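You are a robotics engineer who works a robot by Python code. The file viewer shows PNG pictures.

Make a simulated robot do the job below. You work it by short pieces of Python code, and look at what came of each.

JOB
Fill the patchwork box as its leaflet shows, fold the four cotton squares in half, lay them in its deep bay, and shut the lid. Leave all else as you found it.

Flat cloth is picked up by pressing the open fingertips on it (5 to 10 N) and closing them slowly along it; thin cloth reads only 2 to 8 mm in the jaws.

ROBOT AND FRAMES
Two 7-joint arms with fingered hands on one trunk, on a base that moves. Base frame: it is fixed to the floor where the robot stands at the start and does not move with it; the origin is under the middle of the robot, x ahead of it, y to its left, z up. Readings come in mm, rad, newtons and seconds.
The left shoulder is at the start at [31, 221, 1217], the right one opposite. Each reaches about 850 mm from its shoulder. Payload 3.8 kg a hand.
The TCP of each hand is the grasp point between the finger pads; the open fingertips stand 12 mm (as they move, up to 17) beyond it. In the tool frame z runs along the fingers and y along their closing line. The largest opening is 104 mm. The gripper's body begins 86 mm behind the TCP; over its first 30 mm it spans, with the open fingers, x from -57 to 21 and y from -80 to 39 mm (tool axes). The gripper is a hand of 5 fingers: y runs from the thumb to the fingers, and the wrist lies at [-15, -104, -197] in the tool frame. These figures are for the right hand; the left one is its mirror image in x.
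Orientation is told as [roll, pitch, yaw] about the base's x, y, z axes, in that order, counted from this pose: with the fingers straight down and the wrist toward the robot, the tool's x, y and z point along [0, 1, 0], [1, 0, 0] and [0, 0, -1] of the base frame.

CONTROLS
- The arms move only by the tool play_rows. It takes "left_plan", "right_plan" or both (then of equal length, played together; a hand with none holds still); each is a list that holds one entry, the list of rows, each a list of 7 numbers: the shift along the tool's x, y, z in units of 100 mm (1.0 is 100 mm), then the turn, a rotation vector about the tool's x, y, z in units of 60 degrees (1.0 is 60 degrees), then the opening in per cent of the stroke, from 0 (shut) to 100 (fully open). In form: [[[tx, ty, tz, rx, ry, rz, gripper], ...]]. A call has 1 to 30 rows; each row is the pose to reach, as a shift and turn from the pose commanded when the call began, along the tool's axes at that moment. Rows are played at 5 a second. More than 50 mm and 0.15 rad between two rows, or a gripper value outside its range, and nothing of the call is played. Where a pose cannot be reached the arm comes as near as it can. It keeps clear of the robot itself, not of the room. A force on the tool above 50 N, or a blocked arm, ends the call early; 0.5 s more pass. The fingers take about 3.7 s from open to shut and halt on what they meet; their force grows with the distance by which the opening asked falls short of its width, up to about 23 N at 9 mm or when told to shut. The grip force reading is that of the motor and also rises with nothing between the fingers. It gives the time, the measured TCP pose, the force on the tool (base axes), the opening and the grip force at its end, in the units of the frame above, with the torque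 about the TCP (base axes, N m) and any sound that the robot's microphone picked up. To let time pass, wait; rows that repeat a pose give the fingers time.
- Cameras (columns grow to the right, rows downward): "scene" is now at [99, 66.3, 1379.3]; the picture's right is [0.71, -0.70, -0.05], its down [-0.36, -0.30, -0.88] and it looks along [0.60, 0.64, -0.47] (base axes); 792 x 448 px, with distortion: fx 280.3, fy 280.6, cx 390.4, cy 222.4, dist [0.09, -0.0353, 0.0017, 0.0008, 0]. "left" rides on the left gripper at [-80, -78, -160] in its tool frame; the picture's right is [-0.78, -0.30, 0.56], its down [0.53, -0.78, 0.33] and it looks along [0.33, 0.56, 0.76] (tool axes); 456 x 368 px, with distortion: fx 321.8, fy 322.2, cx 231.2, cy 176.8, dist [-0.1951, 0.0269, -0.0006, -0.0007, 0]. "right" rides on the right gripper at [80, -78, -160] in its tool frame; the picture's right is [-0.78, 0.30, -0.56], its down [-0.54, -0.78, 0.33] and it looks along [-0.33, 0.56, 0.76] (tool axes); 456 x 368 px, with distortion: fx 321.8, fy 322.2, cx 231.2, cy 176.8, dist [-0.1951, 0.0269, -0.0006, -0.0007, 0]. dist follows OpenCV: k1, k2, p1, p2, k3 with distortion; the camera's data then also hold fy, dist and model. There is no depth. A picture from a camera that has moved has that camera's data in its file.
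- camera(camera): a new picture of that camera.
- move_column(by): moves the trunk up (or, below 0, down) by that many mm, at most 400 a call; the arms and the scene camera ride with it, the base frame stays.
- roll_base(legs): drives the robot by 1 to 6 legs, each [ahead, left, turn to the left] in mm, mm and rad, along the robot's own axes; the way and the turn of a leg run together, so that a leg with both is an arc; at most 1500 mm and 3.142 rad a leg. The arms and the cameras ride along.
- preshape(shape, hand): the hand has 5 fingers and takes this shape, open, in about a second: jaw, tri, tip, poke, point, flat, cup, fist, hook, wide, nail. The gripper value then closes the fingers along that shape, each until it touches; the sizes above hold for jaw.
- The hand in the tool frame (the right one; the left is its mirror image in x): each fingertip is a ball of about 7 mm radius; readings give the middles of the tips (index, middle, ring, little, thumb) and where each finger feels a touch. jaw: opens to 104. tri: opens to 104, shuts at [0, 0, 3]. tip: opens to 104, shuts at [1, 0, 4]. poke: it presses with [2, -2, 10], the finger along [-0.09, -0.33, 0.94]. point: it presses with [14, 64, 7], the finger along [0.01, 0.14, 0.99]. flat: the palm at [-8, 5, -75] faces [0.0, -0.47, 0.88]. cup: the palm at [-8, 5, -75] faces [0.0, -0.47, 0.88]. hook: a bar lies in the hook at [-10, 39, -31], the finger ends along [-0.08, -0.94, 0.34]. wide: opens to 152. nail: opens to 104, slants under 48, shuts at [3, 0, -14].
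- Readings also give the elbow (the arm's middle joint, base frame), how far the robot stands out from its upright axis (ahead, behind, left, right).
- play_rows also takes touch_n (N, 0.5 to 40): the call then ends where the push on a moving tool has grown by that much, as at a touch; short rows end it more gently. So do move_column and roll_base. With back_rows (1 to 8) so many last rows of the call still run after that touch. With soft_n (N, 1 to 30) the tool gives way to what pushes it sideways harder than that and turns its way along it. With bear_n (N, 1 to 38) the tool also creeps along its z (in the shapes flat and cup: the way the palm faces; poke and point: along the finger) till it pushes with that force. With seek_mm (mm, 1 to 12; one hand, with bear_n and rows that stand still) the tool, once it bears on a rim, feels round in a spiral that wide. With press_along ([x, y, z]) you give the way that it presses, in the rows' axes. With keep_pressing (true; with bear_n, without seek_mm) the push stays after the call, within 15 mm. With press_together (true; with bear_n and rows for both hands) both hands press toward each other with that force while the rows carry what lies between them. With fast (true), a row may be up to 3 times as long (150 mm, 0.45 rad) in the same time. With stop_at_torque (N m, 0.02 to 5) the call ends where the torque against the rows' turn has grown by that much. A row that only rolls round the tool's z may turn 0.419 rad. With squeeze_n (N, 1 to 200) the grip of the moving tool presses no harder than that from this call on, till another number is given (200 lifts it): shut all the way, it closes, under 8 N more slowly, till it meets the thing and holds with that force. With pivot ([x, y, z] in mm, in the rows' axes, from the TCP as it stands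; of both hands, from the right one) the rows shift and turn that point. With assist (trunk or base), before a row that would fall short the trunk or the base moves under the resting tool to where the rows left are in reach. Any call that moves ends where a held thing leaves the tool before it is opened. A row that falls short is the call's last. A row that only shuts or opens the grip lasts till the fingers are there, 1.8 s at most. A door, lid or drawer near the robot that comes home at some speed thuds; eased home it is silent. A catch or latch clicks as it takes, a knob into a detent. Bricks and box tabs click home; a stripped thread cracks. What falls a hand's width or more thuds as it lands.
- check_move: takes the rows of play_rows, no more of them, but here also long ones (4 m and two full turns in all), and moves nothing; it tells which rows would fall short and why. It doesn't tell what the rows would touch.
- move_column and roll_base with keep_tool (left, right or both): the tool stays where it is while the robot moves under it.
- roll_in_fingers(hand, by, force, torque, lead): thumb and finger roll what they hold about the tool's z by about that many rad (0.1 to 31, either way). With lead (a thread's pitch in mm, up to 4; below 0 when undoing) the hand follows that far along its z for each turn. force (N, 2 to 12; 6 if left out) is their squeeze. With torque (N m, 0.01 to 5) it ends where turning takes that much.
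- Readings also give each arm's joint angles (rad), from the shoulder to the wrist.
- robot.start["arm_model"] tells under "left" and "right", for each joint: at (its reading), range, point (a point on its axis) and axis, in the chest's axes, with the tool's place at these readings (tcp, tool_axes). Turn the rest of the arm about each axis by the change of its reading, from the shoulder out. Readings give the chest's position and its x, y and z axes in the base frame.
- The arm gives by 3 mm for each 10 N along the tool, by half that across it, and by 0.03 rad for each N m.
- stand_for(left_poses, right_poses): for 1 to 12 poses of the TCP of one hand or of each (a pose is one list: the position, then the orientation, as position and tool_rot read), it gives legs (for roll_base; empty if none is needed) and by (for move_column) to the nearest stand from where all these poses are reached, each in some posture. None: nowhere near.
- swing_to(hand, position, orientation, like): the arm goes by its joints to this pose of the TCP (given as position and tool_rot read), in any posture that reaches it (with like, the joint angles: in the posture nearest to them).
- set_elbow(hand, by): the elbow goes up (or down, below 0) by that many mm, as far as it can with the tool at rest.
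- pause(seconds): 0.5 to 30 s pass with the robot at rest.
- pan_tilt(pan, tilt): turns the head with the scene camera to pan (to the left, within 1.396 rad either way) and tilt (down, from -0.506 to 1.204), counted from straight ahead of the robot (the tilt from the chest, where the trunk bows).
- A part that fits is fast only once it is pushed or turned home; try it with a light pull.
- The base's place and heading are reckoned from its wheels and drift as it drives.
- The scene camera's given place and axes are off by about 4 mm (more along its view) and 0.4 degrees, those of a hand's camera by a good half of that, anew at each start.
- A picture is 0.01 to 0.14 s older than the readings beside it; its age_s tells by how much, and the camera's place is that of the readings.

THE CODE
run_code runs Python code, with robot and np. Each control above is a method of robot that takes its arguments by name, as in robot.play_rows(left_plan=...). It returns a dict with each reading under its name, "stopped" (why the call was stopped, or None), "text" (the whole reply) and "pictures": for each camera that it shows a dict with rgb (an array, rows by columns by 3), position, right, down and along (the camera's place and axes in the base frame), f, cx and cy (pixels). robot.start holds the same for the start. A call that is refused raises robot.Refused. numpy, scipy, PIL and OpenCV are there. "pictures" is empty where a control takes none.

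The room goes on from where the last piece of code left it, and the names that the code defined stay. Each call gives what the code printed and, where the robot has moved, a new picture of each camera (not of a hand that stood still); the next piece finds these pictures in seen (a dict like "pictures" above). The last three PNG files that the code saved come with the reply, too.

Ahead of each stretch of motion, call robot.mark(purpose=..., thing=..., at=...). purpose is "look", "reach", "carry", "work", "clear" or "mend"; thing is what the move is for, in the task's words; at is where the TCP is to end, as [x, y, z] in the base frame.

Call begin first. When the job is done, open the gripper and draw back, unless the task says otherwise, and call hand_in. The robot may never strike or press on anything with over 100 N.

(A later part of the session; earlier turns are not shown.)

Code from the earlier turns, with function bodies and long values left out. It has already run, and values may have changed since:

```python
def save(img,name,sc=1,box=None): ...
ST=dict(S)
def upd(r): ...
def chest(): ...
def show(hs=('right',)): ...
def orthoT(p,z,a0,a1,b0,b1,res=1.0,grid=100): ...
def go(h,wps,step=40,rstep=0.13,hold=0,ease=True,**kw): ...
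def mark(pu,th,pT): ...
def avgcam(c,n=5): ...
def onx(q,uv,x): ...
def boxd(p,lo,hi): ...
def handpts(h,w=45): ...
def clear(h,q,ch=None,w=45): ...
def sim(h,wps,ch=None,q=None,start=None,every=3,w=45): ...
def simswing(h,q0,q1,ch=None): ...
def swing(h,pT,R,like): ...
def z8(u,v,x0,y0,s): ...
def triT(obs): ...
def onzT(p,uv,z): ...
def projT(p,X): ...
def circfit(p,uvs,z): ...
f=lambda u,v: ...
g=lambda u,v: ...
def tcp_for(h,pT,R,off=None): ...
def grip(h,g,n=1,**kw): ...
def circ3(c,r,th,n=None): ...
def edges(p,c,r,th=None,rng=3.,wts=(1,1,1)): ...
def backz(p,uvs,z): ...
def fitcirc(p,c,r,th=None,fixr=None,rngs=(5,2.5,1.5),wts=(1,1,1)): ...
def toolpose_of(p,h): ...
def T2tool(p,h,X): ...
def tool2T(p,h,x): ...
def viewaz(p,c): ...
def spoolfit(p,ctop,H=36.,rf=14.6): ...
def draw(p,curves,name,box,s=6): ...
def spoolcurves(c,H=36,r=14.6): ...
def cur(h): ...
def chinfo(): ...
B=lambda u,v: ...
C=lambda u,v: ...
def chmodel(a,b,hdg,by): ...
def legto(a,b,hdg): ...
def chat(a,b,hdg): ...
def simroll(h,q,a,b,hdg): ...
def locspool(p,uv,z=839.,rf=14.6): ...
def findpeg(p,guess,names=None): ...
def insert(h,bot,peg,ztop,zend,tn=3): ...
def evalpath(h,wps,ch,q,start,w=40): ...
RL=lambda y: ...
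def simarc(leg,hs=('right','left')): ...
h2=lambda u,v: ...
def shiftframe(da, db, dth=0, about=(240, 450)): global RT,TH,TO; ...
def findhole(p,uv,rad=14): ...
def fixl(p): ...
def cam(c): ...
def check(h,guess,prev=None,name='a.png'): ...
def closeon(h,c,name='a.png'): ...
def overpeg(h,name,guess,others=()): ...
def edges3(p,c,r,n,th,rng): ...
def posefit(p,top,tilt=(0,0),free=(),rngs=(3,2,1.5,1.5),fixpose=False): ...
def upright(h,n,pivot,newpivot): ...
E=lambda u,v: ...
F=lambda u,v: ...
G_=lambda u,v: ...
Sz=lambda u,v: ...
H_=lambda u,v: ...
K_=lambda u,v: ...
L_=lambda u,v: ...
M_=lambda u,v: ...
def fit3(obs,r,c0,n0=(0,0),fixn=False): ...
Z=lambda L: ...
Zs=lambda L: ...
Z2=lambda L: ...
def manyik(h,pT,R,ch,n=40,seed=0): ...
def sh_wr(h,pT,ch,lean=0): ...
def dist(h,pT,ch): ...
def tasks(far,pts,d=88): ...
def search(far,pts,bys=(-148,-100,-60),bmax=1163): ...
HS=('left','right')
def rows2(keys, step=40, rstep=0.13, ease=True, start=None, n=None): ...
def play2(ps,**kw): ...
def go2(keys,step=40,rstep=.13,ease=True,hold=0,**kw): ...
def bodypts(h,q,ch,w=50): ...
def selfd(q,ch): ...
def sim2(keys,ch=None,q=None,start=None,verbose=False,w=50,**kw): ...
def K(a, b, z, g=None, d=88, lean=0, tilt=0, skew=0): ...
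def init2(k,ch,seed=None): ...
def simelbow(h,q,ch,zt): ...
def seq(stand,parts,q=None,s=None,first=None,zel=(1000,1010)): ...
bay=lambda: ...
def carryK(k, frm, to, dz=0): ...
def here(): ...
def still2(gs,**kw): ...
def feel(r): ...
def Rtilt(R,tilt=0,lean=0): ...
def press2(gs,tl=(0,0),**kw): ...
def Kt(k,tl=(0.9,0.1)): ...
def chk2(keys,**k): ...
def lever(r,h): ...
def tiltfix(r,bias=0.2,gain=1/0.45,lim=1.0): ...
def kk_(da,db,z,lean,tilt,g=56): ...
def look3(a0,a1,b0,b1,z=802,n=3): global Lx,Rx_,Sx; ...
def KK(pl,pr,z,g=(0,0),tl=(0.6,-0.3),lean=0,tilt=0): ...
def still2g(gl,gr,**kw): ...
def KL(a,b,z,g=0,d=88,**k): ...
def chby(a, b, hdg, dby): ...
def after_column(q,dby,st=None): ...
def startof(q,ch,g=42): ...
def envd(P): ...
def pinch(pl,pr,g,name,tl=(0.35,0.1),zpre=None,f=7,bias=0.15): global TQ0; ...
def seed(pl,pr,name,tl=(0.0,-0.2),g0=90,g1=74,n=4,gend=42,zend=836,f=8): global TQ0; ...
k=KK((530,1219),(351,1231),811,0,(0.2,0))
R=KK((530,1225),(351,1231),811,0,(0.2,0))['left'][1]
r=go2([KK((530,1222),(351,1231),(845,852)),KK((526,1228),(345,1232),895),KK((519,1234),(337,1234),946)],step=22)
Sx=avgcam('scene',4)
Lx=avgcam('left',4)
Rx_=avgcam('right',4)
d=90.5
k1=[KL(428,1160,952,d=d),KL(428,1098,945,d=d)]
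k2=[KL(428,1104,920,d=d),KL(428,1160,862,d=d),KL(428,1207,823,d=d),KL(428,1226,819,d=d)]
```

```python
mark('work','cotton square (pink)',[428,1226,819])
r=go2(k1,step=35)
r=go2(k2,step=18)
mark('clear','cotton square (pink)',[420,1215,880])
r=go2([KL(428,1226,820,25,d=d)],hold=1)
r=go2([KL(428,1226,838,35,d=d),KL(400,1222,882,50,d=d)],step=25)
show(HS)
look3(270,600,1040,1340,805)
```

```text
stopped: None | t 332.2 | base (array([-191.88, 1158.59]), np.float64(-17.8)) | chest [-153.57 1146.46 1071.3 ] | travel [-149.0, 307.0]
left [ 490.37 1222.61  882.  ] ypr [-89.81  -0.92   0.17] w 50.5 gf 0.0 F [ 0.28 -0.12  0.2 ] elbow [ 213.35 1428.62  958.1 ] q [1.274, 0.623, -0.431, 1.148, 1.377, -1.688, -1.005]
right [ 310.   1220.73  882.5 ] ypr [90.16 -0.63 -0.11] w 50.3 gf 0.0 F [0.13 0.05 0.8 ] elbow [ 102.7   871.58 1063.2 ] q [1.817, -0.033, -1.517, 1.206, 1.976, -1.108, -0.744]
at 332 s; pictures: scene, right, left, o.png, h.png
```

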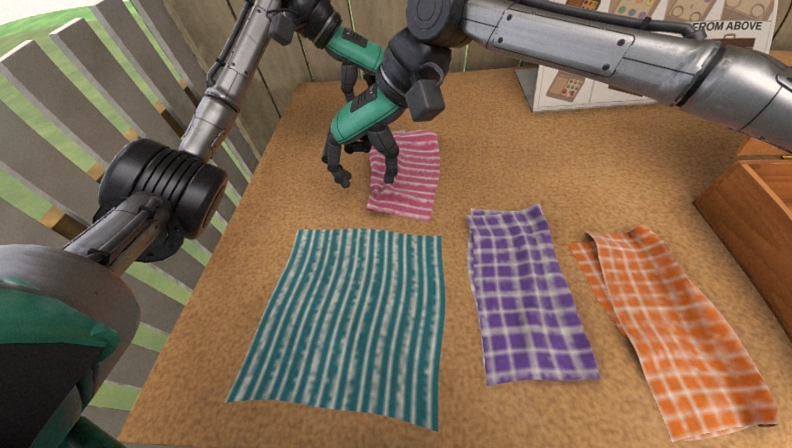

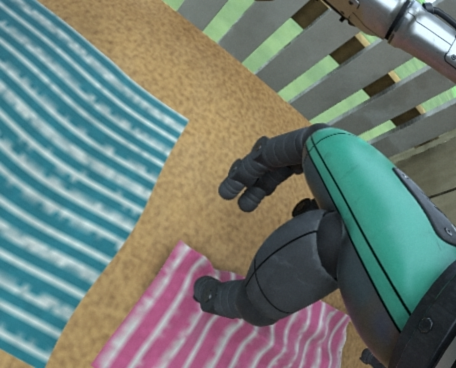

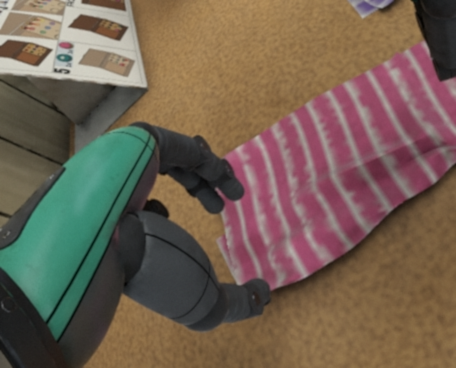

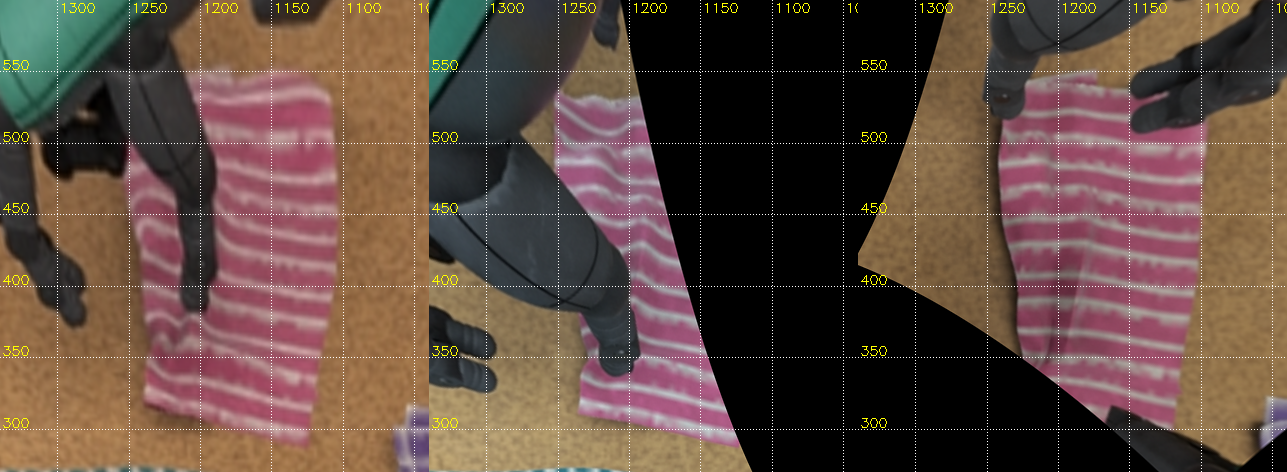

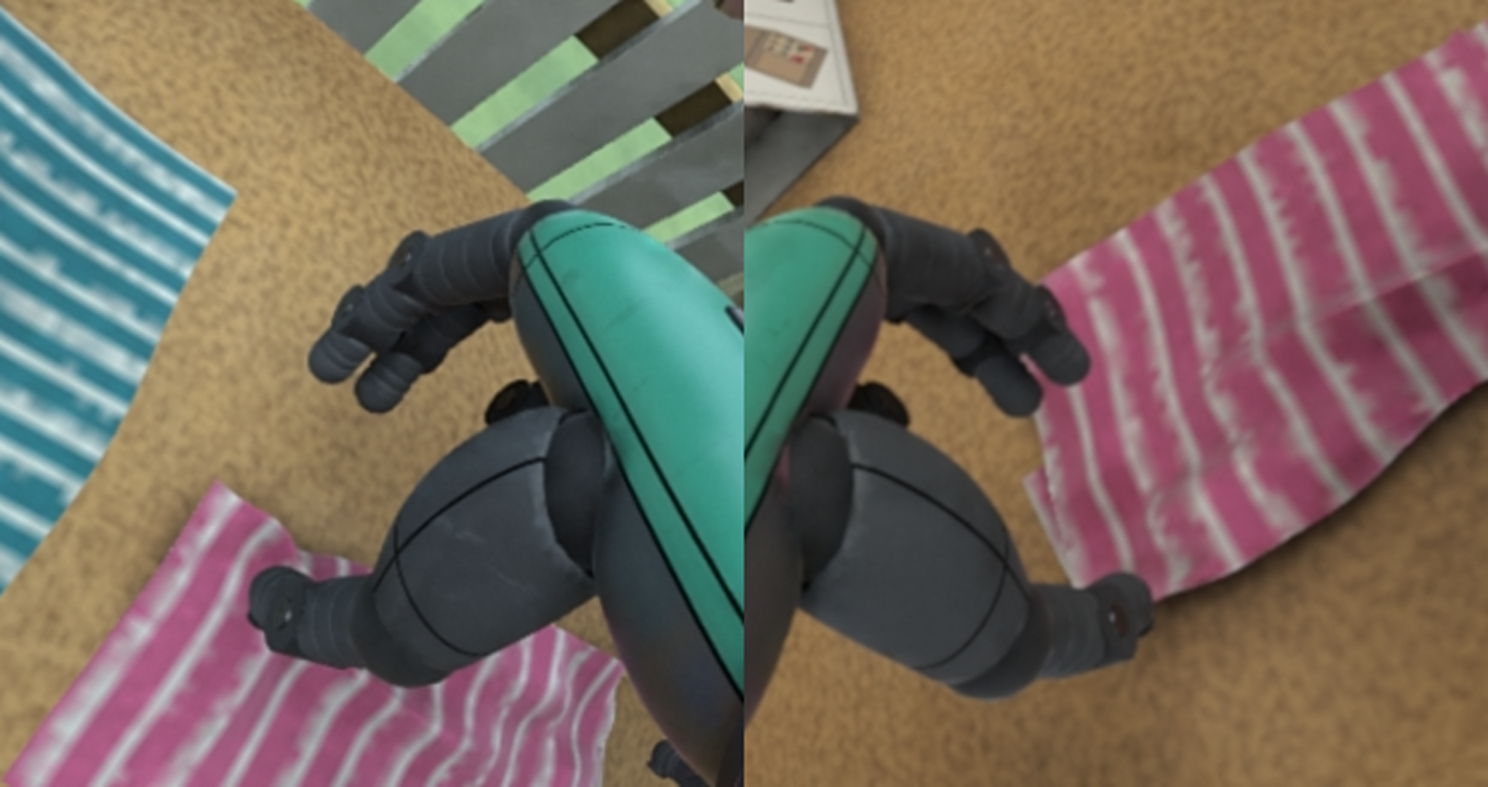

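```python
Sp=avgcam('scene',6); Lp=avgcam('left',6); Rp=avgcam('right',6)
save(orthoT(Sp,802,-20,300,1070,1400,0.45,50),'o.png')
kt=[KK((330,1205),(150,1210),880,70),KK((232,1195),(56,1206),838,90)]
q,s=sim2(kt); ch=chest()
for nm,keys in (('teal',[KK((232,1195),(56,1206),811),KK((232,1217),(56,1228),836),KK((232,1217),(56,1228),811),KL(150,1230,945),KL(160,1226,918),KL(160,1110,819),KL(170,1130,880)]),('pink',[KL(428,1225,860)])):
    print(nm); q,s=sim2(keys,ch,q,s)
```

```text
left {'e': 0, 'arm': (41, 'table'), 'hand': (999,), 'q4': [1.28, 2.31], 'q6': 1.69, 'dq': 0.21, 'el': [84.0, 1544.0, 892.0]} [0.44, 0.92, -0.13, 2.31, 1.48, -1.49, -0.51]
   right {'e': 0, 'arm': (140, 'box'), 'hand': (999,), 'q4': [1.33, 2.31], 'q6': 1.07, 'dq': 0.21, 'el': [66.0, 777.0, 1101.0]} [1.97, 0.31, -1.76, 2.31, 1.44, -0.73, 0.23]
   self [ 81 103  -8] rows 8
teal
   left {'e': 0, 'arm': (7, 'table'), 'hand': (999,), 'q4': [2.18, 2.33], 'q6': 1.63, 'dq': 0.15, 'el': [150.0, 1484.0, 897.0]} [0.85, 0.77, -0.42, 2.19, 1.38, -1.56, -0.29]
   right {'e': 0, 'arm': (120, 'box'), 'hand': (999,), 'q4': [2.19, 2.38], 'q6': 0.89, 'dq': 0.15, 'el': [10.0, 708.0, 1098.0]} [1.97, 0.62, -1.64, 2.33, 1.81, -0.86, -0.24]
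   self [ 80 110 -24] rows 13
pink
   left {'e': 0, 'arm': (28, 'table'), 'hand': (999,), 'q4': [0.94, 2.12], 'q6': 1.64, 'dq': 0.24, 'el': [223.0, 1412.0, 972.0]} [1.35, 0.58, -0.5, 0.94, 1.37, -1.64, -1.13]
   right {'e': 0, 'arm': (130, 'box'), 'hand': (999,), 'q4': [0.98, 2.25], 'q6': 1.12, 'dq': 0.25, 'el': [107.0, 903.0, 1057.0]} [1.8, -0.14, -1.56, 0.98, 2.03, -1.12, -0.87]
   self [81 95 12] rows 8
at 332 s; pictures: o.png
```

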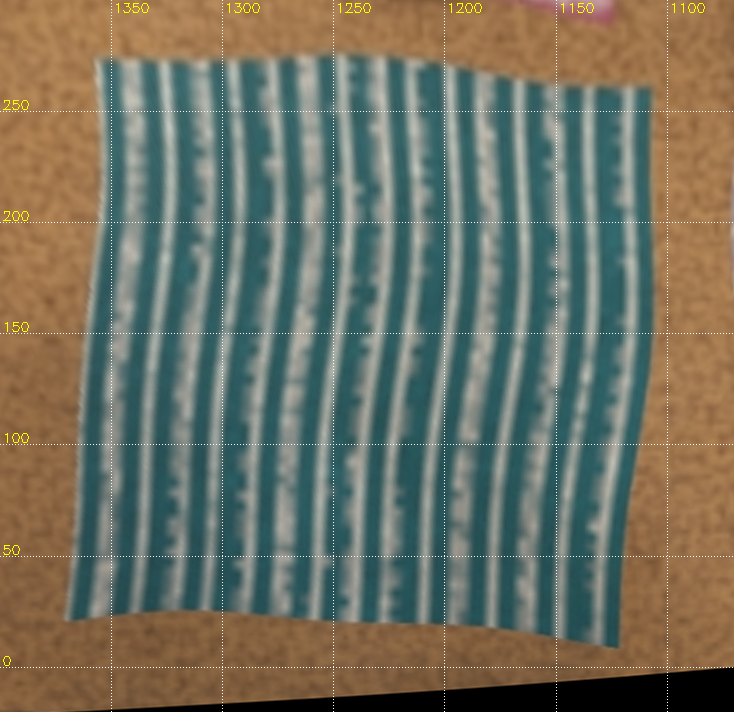

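```python
for dz in (15,25,35):
    q={h:np.array(ST[h+'_joint angles']) for h in HS}; q['left']=simelbow('left',q['left'],ch,958+dz); print('dz',dz)
    q,s=sim2(kt+[KK((232,1195),(56,1206),811),KK((232,1217),(56,1228),836),KK((232,1217),(56,1228),811),KL(150,1230,945),KL(160,1226,918),KL(160,1110,819),KL(170,1130,880)],ch,q)
```

```text
dz 15
   left {'e': 0, 'arm': (43, 'table'), 'hand': (999,), 'q4': [1.28, 2.33], 'q6': 1.61, 'dq': 0.21, 'el': [157.0, 1508.0, 930.0]} [0.95, 0.9, -0.55, 2.19, 1.47, -1.43, -0.27]
   right {'e': 0, 'arm': (121, 'box'), 'hand': (999,), 'q4': [1.34, 2.38], 'q6': 1.07, 'dq': 0.21, 'el': [9.0, 708.0, 1099.0]} [1.97, 0.62, -1.65, 2.33, 1.82, -0.86, -0.24]
   self [ 80 109 -24] rows 20
dz 25
   left {'e': 0, 'arm': (50, 'fence'), 'hand': (999,), 'q4': [1.28, 2.33], 'q6': 1.56, 'dq': 0.21, 'el': [159.0, 1515.0, 942.0]} [0.99, 0.94, -0.61, 2.19, 1.5, -1.38, -0.27]
   right {'e': 0, 'arm': (121, 'box'), 'hand': (999,), 'q4': [1.34, 2.38], 'q6': 1.07, 'dq': 0.21, 'el': [9.0, 708.0, 1099.0]} [1.97, 0.62, -1.65, 2.33, 1.82, -0.86, -0.24]
   self [ 80 112 -24] rows 20
dz 35
   left {'e': 0, 'arm': (49, 'fence'), 'hand': (999,), 'q4': [1.28, 2.33], 'q6': 1.51, 'dq': 0.21, 'el': [161.0, 1525.0, 964.0]} [1.09, 1.01, -0.72, 2.19, 1.55, -1.3, -0.27]
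   right {'e': 0, 'arm': (121, 'box'), 'hand': (999,), 'q4': [1.34, 2.38], 'q6': 1.07, 'dq': 0.21, 'el': [9.0, 708.0, 1099.0]} [1.97, 0.62, -1.65, 2.33, 1.82, -0.86, -0.24]
   self [ 80 115 -24] rows 20
at 332 s; pictures: none, as the robot has not moved
```

```python
mark('reach','cotton square (teal)',[144,1200,838])
upd(robot.set_elbow(hand='left',by=15))
go2(kt); still2([90]); show(HS)
Sx=avgcam('scene',3); Lx=avgcam('left',3); Rx_=avgcam('right',3)
save(np.hstack([orthoT(p_,802,-20,300,1080,1390,0.6,50) for p_ in (Sx,Rx_,Lx)]),'o.png')
```

```text
stopped: None | t 336.0 | base (array([-191.88, 1158.59]), np.float64(-17.8)) | chest [-153.11 1146.27 1070.  ] | travel [-149.0, 307.0]
left [ 231.51 1193.98  838.4 ] ypr [-93.3   -0.63  -0.11] w 94.6 gf 0.0 F [0.39 0.16 0.  ] elbow [  94.36 1575.71  948.  ] q [0.546, 1.154, -0.288, 2.314, 1.599, -1.278, -0.489]
right [  55.4  1207.02  838.7 ] ypr [86.32 -0.17  0.  ] w 95.5 gf 0.1 F [0.62 0.17 0.7 ] elbow [  66.04  779.59 1105.1 ] q [1.993, 0.305, -1.763, 2.311, 1.45, -0.719, 0.246]
at 336 s; pictures: scene, right, left, o.png
```

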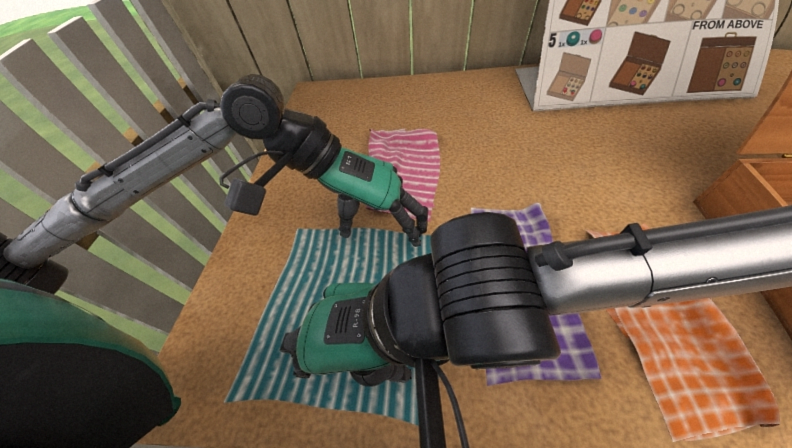

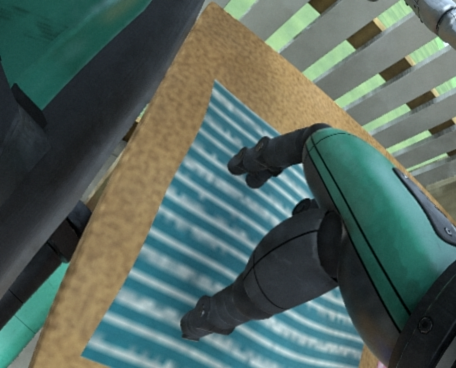

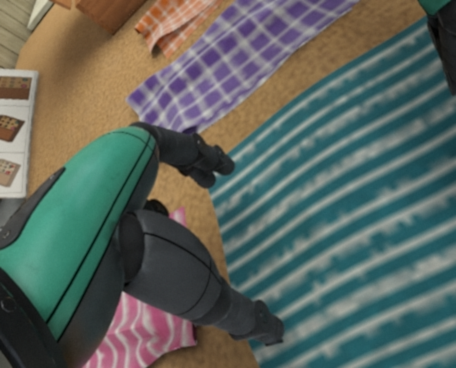

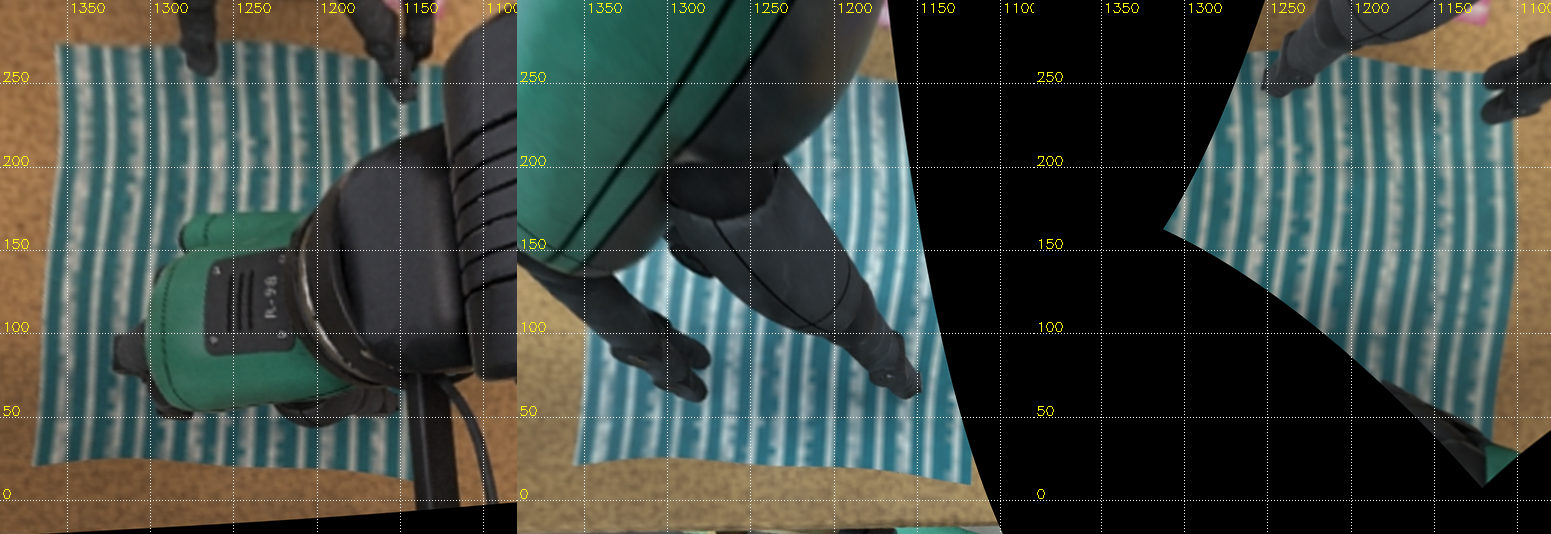

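```python
r=seed((232,1192),(55,1203),'cotton square (teal)',tl=(0.3,-0.2),zend=838)
look3(-20,300,1080,1390)
```

```text
left touch [] tq [-0.24 -0.01 -0.05] tips [[-8.4, 53.5, 3.9], [9.7, 54.1, 3.2], [1.4, -55.2, 2.9]]
  right touch [] tq [-0.11  0.03  0.07] tips [[9.4, 53.8, 4.4], [-8.2, 53.2, 4.5], [-0.9, -54.6, 3.0]]
   left lever -30 of 54 F 6.9 w 93.5 -> tilt 0.41
   right lever -4 of 54 F 6.4 w 94.6 -> tilt -0.02
  left touch [] tq [-0.18  0.02 -0.08] tips [[-8.4, 53.5, 3.9], [9.0, 54.2, 4.0], [-0.4, -55.0, 2.4]]
  right touch [None, None, None, None, [-1.0, -56.0, 9.0]] tq [-0.15  0.02  0.06] tips [[9.1, 52.3, 3.3], [-9.0, 53.4, 3.9], [-1.0, -56.1, 3.1]]
   left lever -18 of 54 F 8.1 w 93.4 -> tilt 0.31
   right lever -7 of 54 F 8.8 w 93.4 -> tilt 0.03
stopped: stopped in row 6 (left hand): the held thing left the tool; the commanded pose is now the measured one | t 342.0 | base (array([-191.97, 1158.63]), np.float64(-17.8)) | chest [-153.56 1146.24 1069.7 ] | travel [-148.0, 308.0]
left [ 231.6  1192.41  835.8 ] ypr [-93.59  -0.63   0.29] w 60.2 gf 0.0 F [ 0.21  0.24 -0.1 ] elbow [  94.98 1574.36  946.8 ] q [0.548, 1.148, -0.297, 2.313, 1.587, -1.274, -0.496]
right [  54.32 1202.92  834.  ] ypr [86.43 -0.23 -0.11] w 66.6 gf 0.2 F [ 0.12 -0.49  0.5 ] elbow [  65.04  774.69 1099.1 ] q [1.976, 0.319, -1.77, 2.32, 1.429, -0.724, 0.243]
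at 342 s; pictures: scene, right, left, o.png, h.png
```

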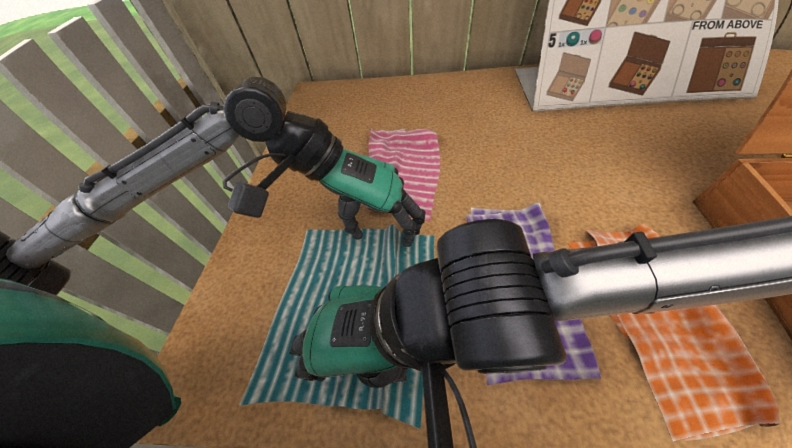

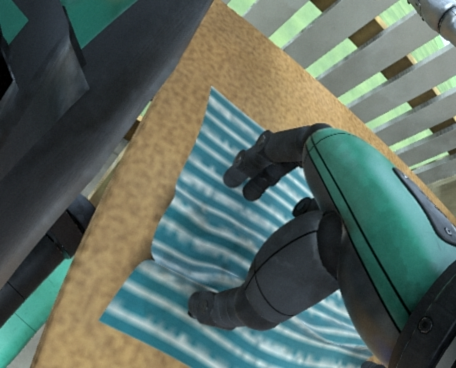

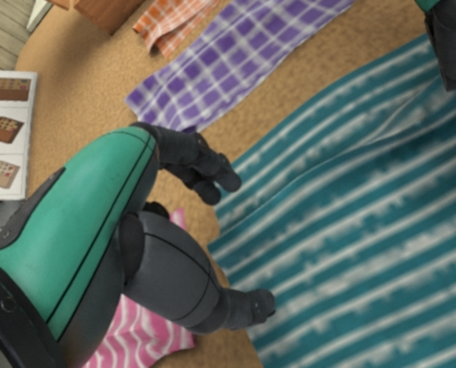

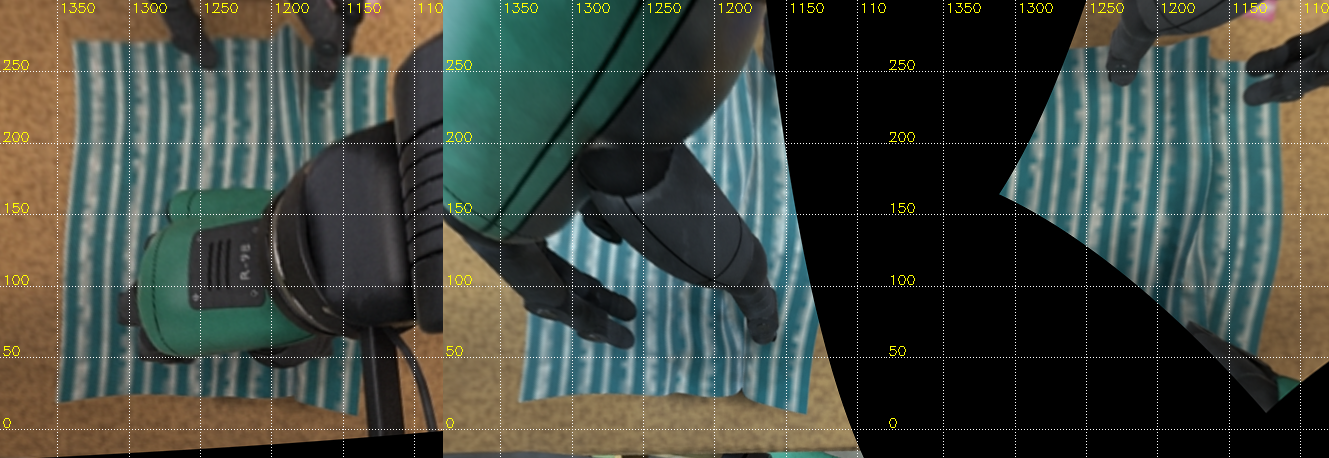

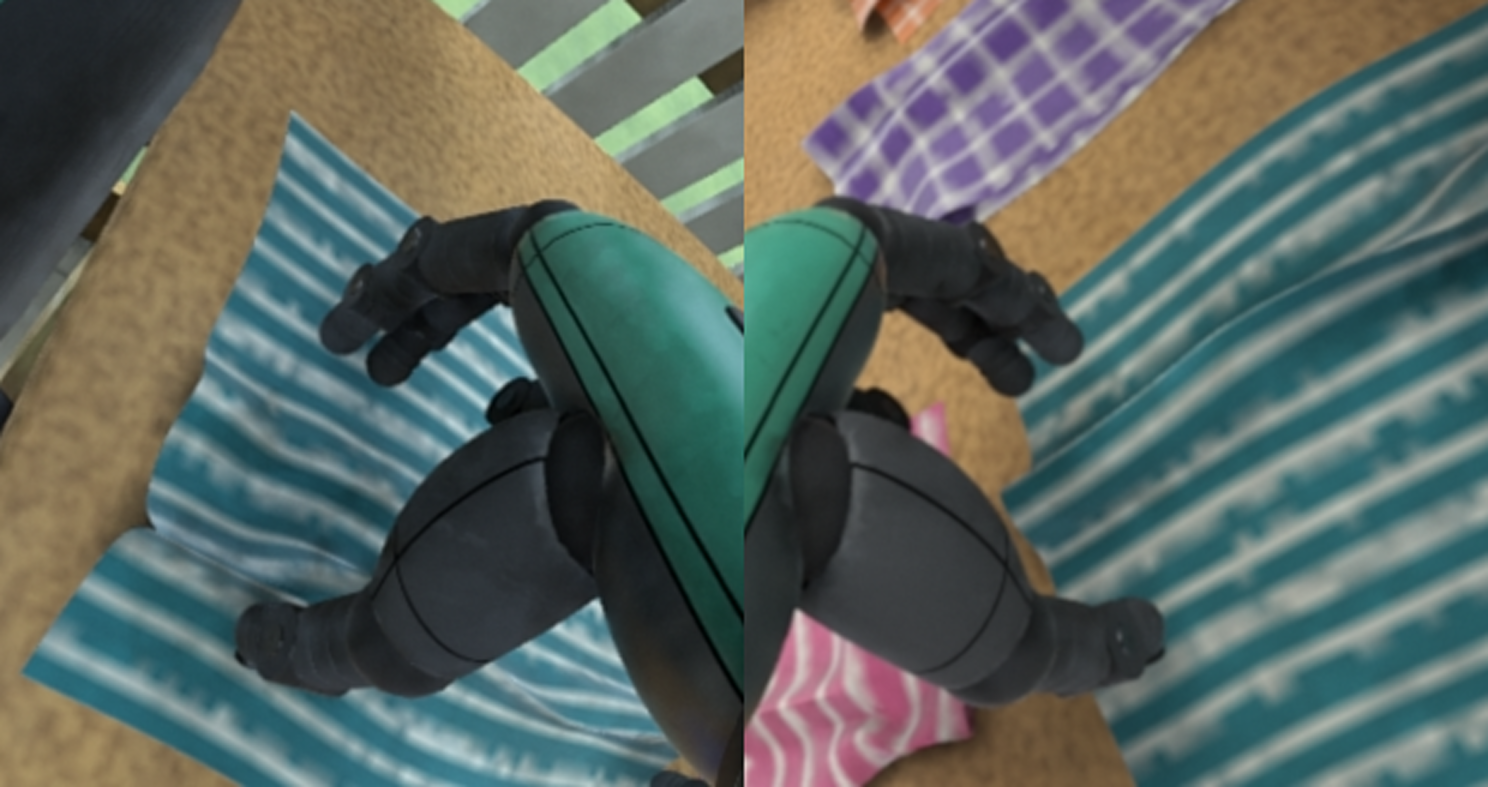

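```python
mark('work','cotton square (teal)',[143,1214,812])
pl,pr=(230,1213),(56,1214)
go2([KK(pl,pr,838,(56,56),(0.5,-0.1))],step=10); still2([56])
go2([KK(pl,pr,824,56,(0.5,-0.1)),KK(pl,pr,812.5,56,(0.5,-0.1))],step=7)
show(HS)
look3(-20,300,1080,1390)
```

```text
stopped: None | t 345.4 | base (array([-191.88, 1158.59]), np.float64(-17.8)) | chest [-153.11 1146.27 1070.  ] | travel [-148.0, 308.0]
left [ 230.13 1213.25  812.7 ] ypr [-90.04  -0.69  -0.29] w 58.0 gf 0.0 F [0.26 0.11 0.5 ] elbow [  71.74 1596.39  970.  ] q [0.319, 1.265, -0.168, 2.335, 1.604, -1.136, -0.522]
right [  56.26 1213.39  812.9 ] ypr [89.47 -0.11  0.  ] w 57.3 gf 0.1 F [0.76 0.   0.9 ] elbow [  73.79  788.14 1084.9 ] q [1.927, 0.267, -1.805, 2.264, 1.415, -0.705, 0.169]
at 345 s; pictures: scene, right, left, o.png, h.png
```

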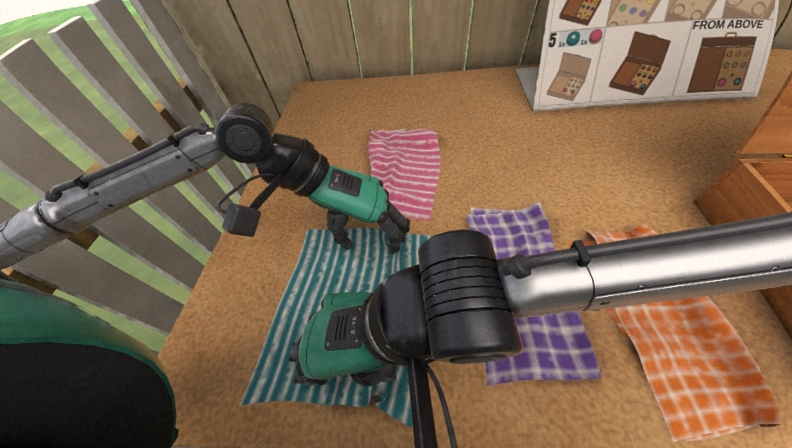

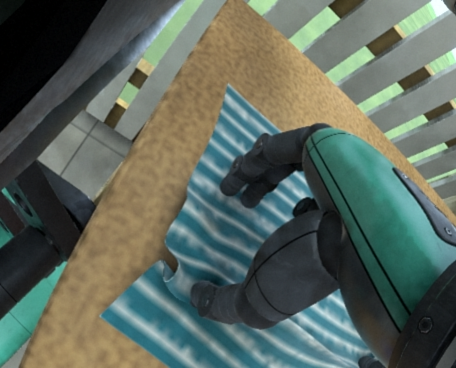

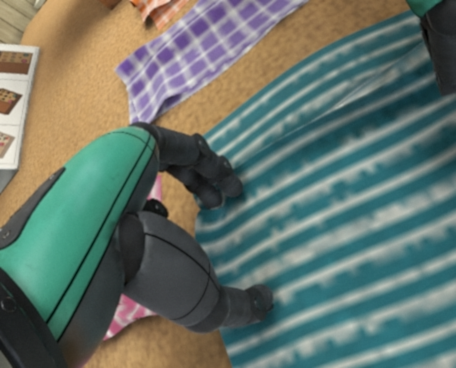

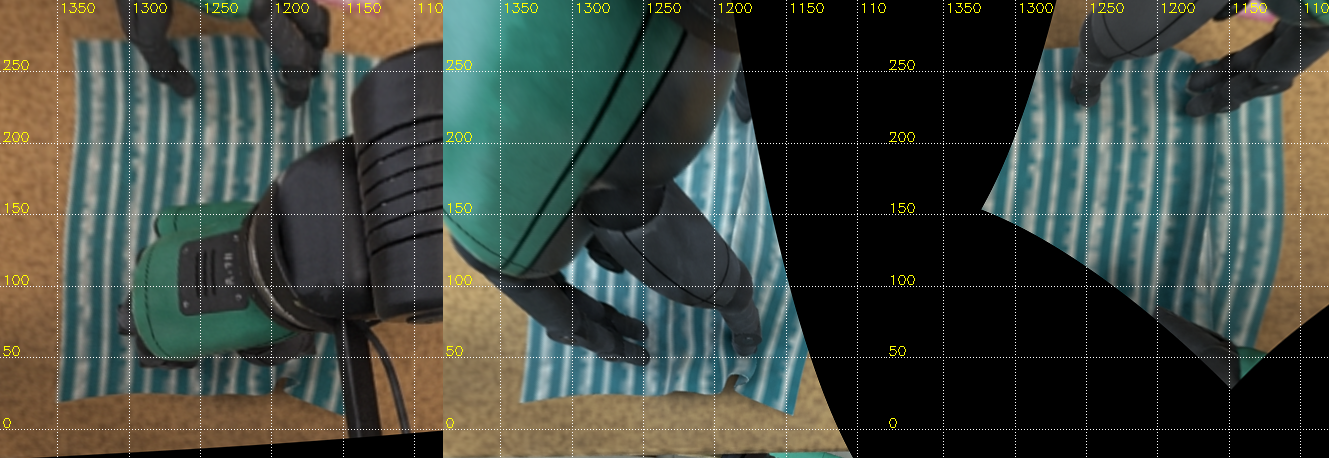

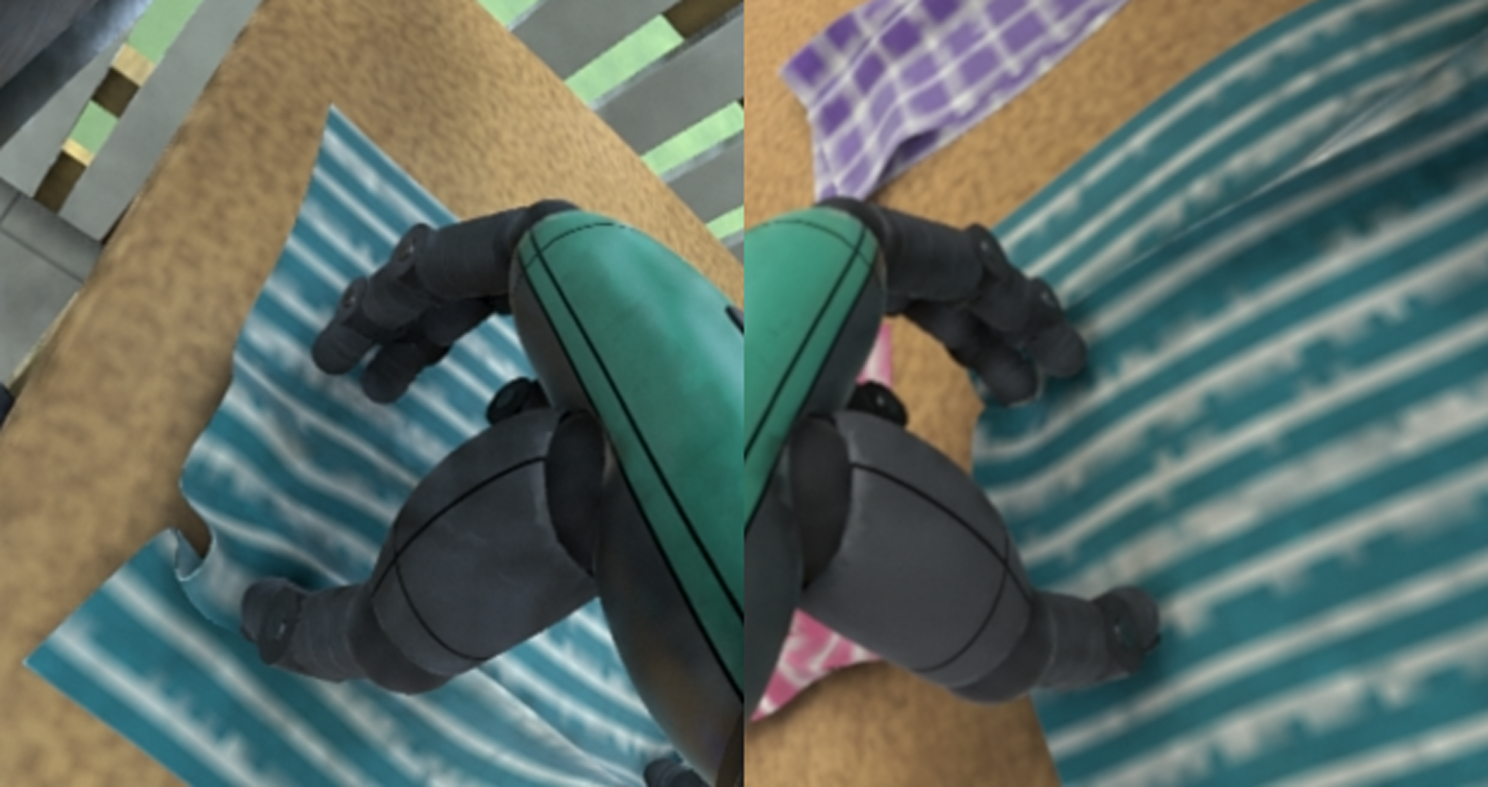

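```python
r=still2([56]*3,bear_n=7); feel(r); t=tiltfix(r,bias=0.0,gain=1/0.45)
if max(map(abs,t))>0.35:
    r=press2([56]*2,t,bear_n=7); feel(r); tiltfix(r,bias=0)
r=still2([30],bear_n=7); show(HS); feel(r)
look3(-20,300,1080,1390)
```

```text
left touch [None, None, None, None, [-3.0, -42.0, 12.0]] tq [ 0.08  0.03 -0.01] tips [[-9.2, 36.2, 3.6], [8.4, 35.5, 3.4], [0.1, -36.4, 3.5]]
  right touch [] tq [-0.38  0.08  0.04] tips [[8.6, 35.3, 4.5], [-8.5, 35.0, 3.0], [-1.3, -38.5, 3.5]]
   left lever 15 of 36 F 8.2 w 58.2 -> tilt -0.27
   right lever -39 of 36 F 7.7 w 57.8 -> tilt 0.67
  left touch [] tq [-0.25  0.01 -0.04] tips [[-9.2, 36.2, 3.6], [9.3, 36.6, 3.9], [0.1, -36.4, 3.5]]
  right touch [] tq [-0.27  0.08  0.04] tips [[8.6, 35.3, 4.5], [-8.5, 35.0, 3.0], [0.2, -38.0, 2.8]]
   left lever -32 of 36 F 6.7 w 57.5 -> tilt 0.47
   right lever -34 of 37 F 5.5 w 59.6 -> tilt 0.42
stopped: None | t 348.3 | base (array([-191.93, 1158.72]), np.float64(-17.8)) | chest [-153.76 1146.54 1069.9 ] | travel [-148.0, 308.0]
left [ 229.57 1213.48  808.7 ] ypr [-89.98  -0.23  -0.17] w 16.7 gf 5.0 F [0.45 0.03 3.4 ] elbow [  71.52 1596.38  968.3 ] q [0.325, 1.258, -0.185, 2.334, 1.587, -1.138, -0.52]
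right [  55.39 1215.18  807.9 ] ypr [89.93  0.57 -0.11] w 19.2 gf 7.0 F [0.46 0.57 3.2 ] elbow [  75.93  792.66 1083.1 ] q [1.922, 0.25, -1.813, 2.253, 1.407, -0.71, 0.171]
  left touch [] tq [-0.08  0.01  0.  ] tips [[-8.0, 9.8, 1.7], [8.9, 11.8, 1.2], [-0.6, -4.0, -1.3]]
  right touch [] tq [-0.05  0.08  0.03] tips [[7.8, 10.4, 2.4], [-9.0, 7.7, -0.7], [2.3, -5.5, -1.6]]
at 349 s; pictures: scene, right, left, o.png, h.png
```

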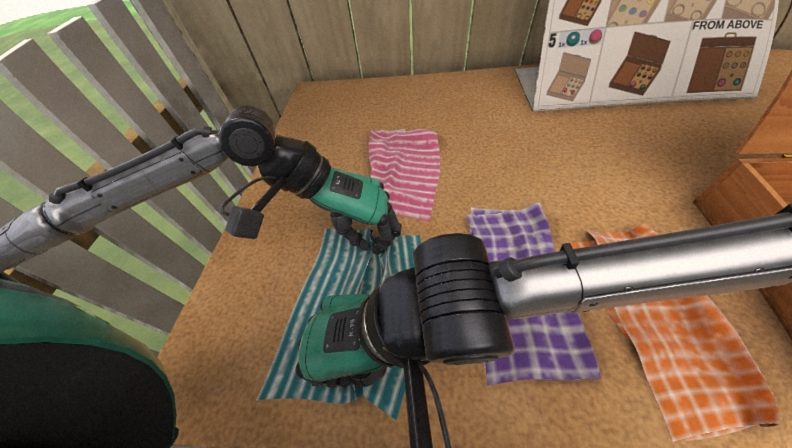

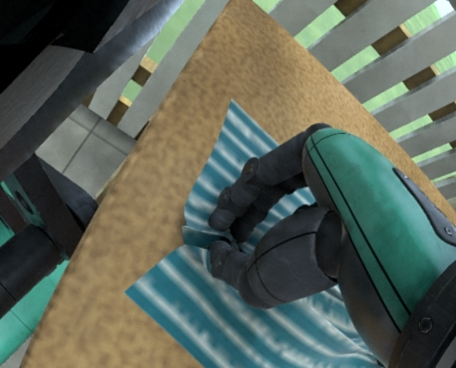

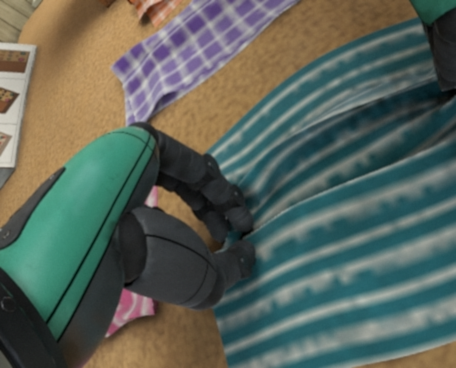

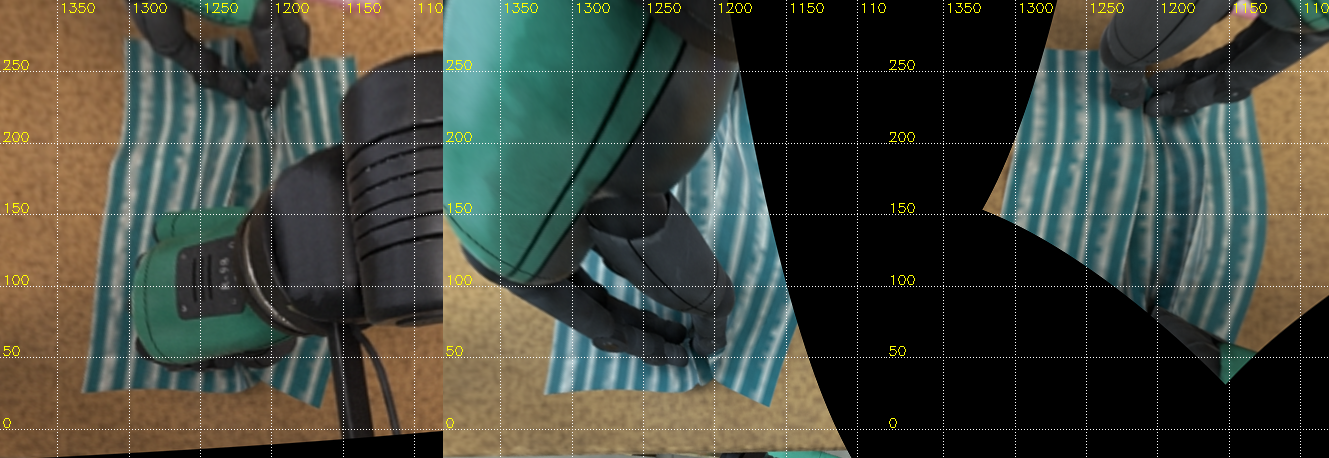

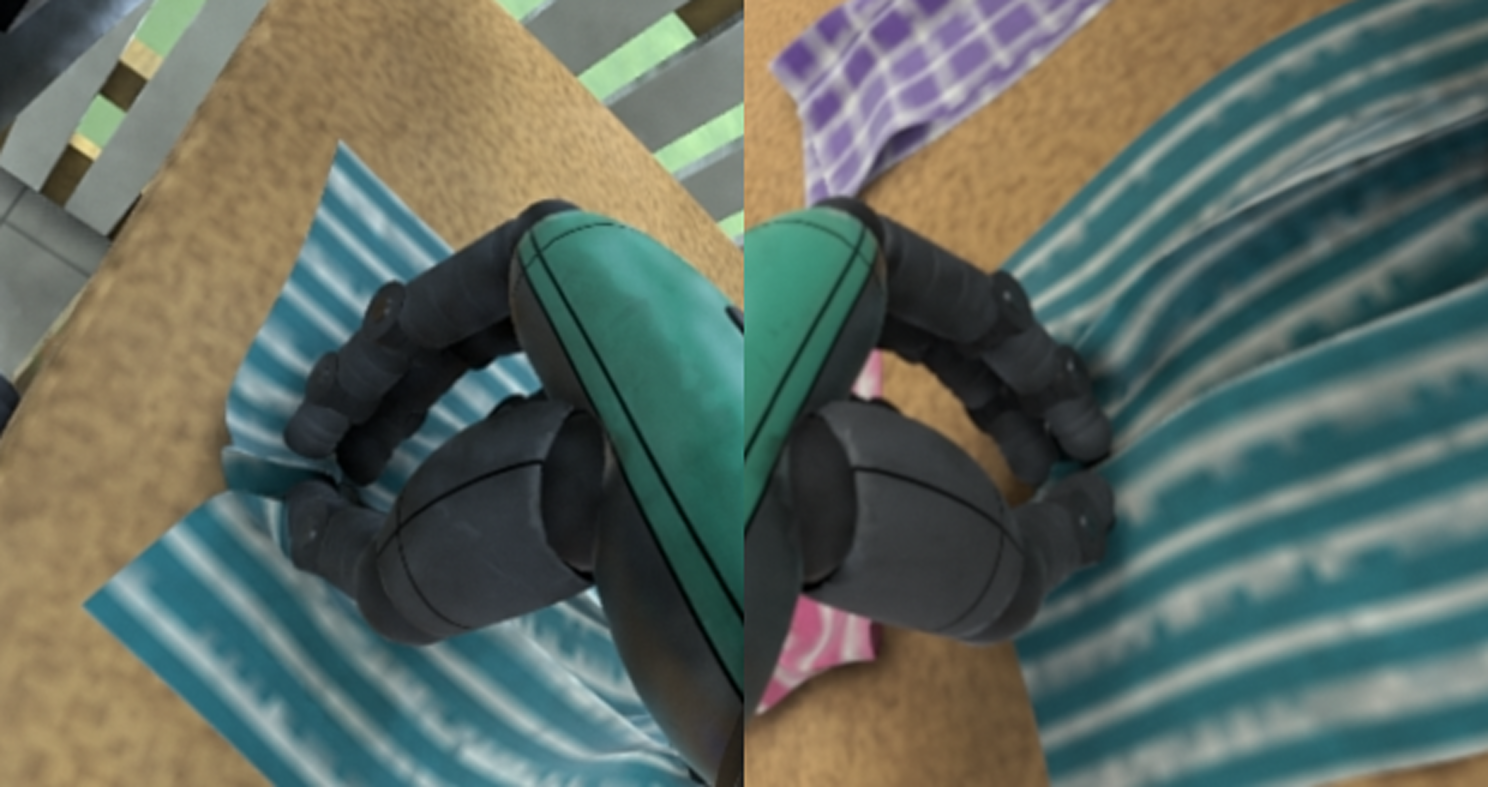

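```python
r=still2([0,0],bear_n=4); feel(r)
mark('work','cotton square (teal)',[152,1222,945])
r=go2([KK((230,1214),(55,1215),835),KK((233,1218),(57,1218),890),KK((240,1222),(63,1222),946)],step=22)
show(HS); feel(r)
Sx=avgcam('scene',4); Lx=avgcam('left',4); Rx_=avgcam('right',4)
save(np.hstack([Rx_['rgb'],Lx['rgb']]),'h.png',1.7); save(Sx['rgb'],'s.png',3,(220,120,520,448))
```

```text
left touch [] tq [-0.08  0.04  0.02] tips [[-7.9, 5.4, 2.2], [10.9, 7.6, 1.9], [-1.0, -0.1, -2.4]]
  right touch [] tq [-0.01  0.07  0.01] tips [[7.0, 3.7, 4.9], [-7.8, 1.3, 2.2], [3.2, -8.5, 1.3]]
stopped: None | t 351.9 | base (array([-191.88, 1158.59]), np.float64(-17.8)) | chest [-153.52 1146.33 1070.7 ] | travel [-148.0, 308.0]
left [ 240.05 1222.29  945.1 ] ypr [-90.09  -0.4    0.11] w 0.0 gf 22.6 F [0.04 0.09 0.1 ] elbow [ 109.74 1581.24  987.9 ] q [0.784, 1.23, -0.169, 2.281, 1.848, -1.449, -0.374]
right [  63.52 1220.52  943.6 ] ypr [89.87 -0.11  0.06] w 0.0 gf 23.0 F [0.52 0.21 0.4 ] elbow [  63.78  787.06 1134.  ] q [2.063, 0.283, -1.471, 2.199, 1.831, -0.92, 0.054]
  left touch [] tq [-0.01  0.01  0.01] tips [[-9.1, 6.3, 5.2], [6.4, 9.1, 4.4], [-3.6, -0.1, -0.1]]
  right touch [] tq [-0.06  0.07  0.03] tips [[9.1, 4.0, 4.5], [-9.2, -0.6, 2.3], [3.9, -7.5, 2.1]]
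at 353 s; pictures: scene, right, left, h.png, s.png
```

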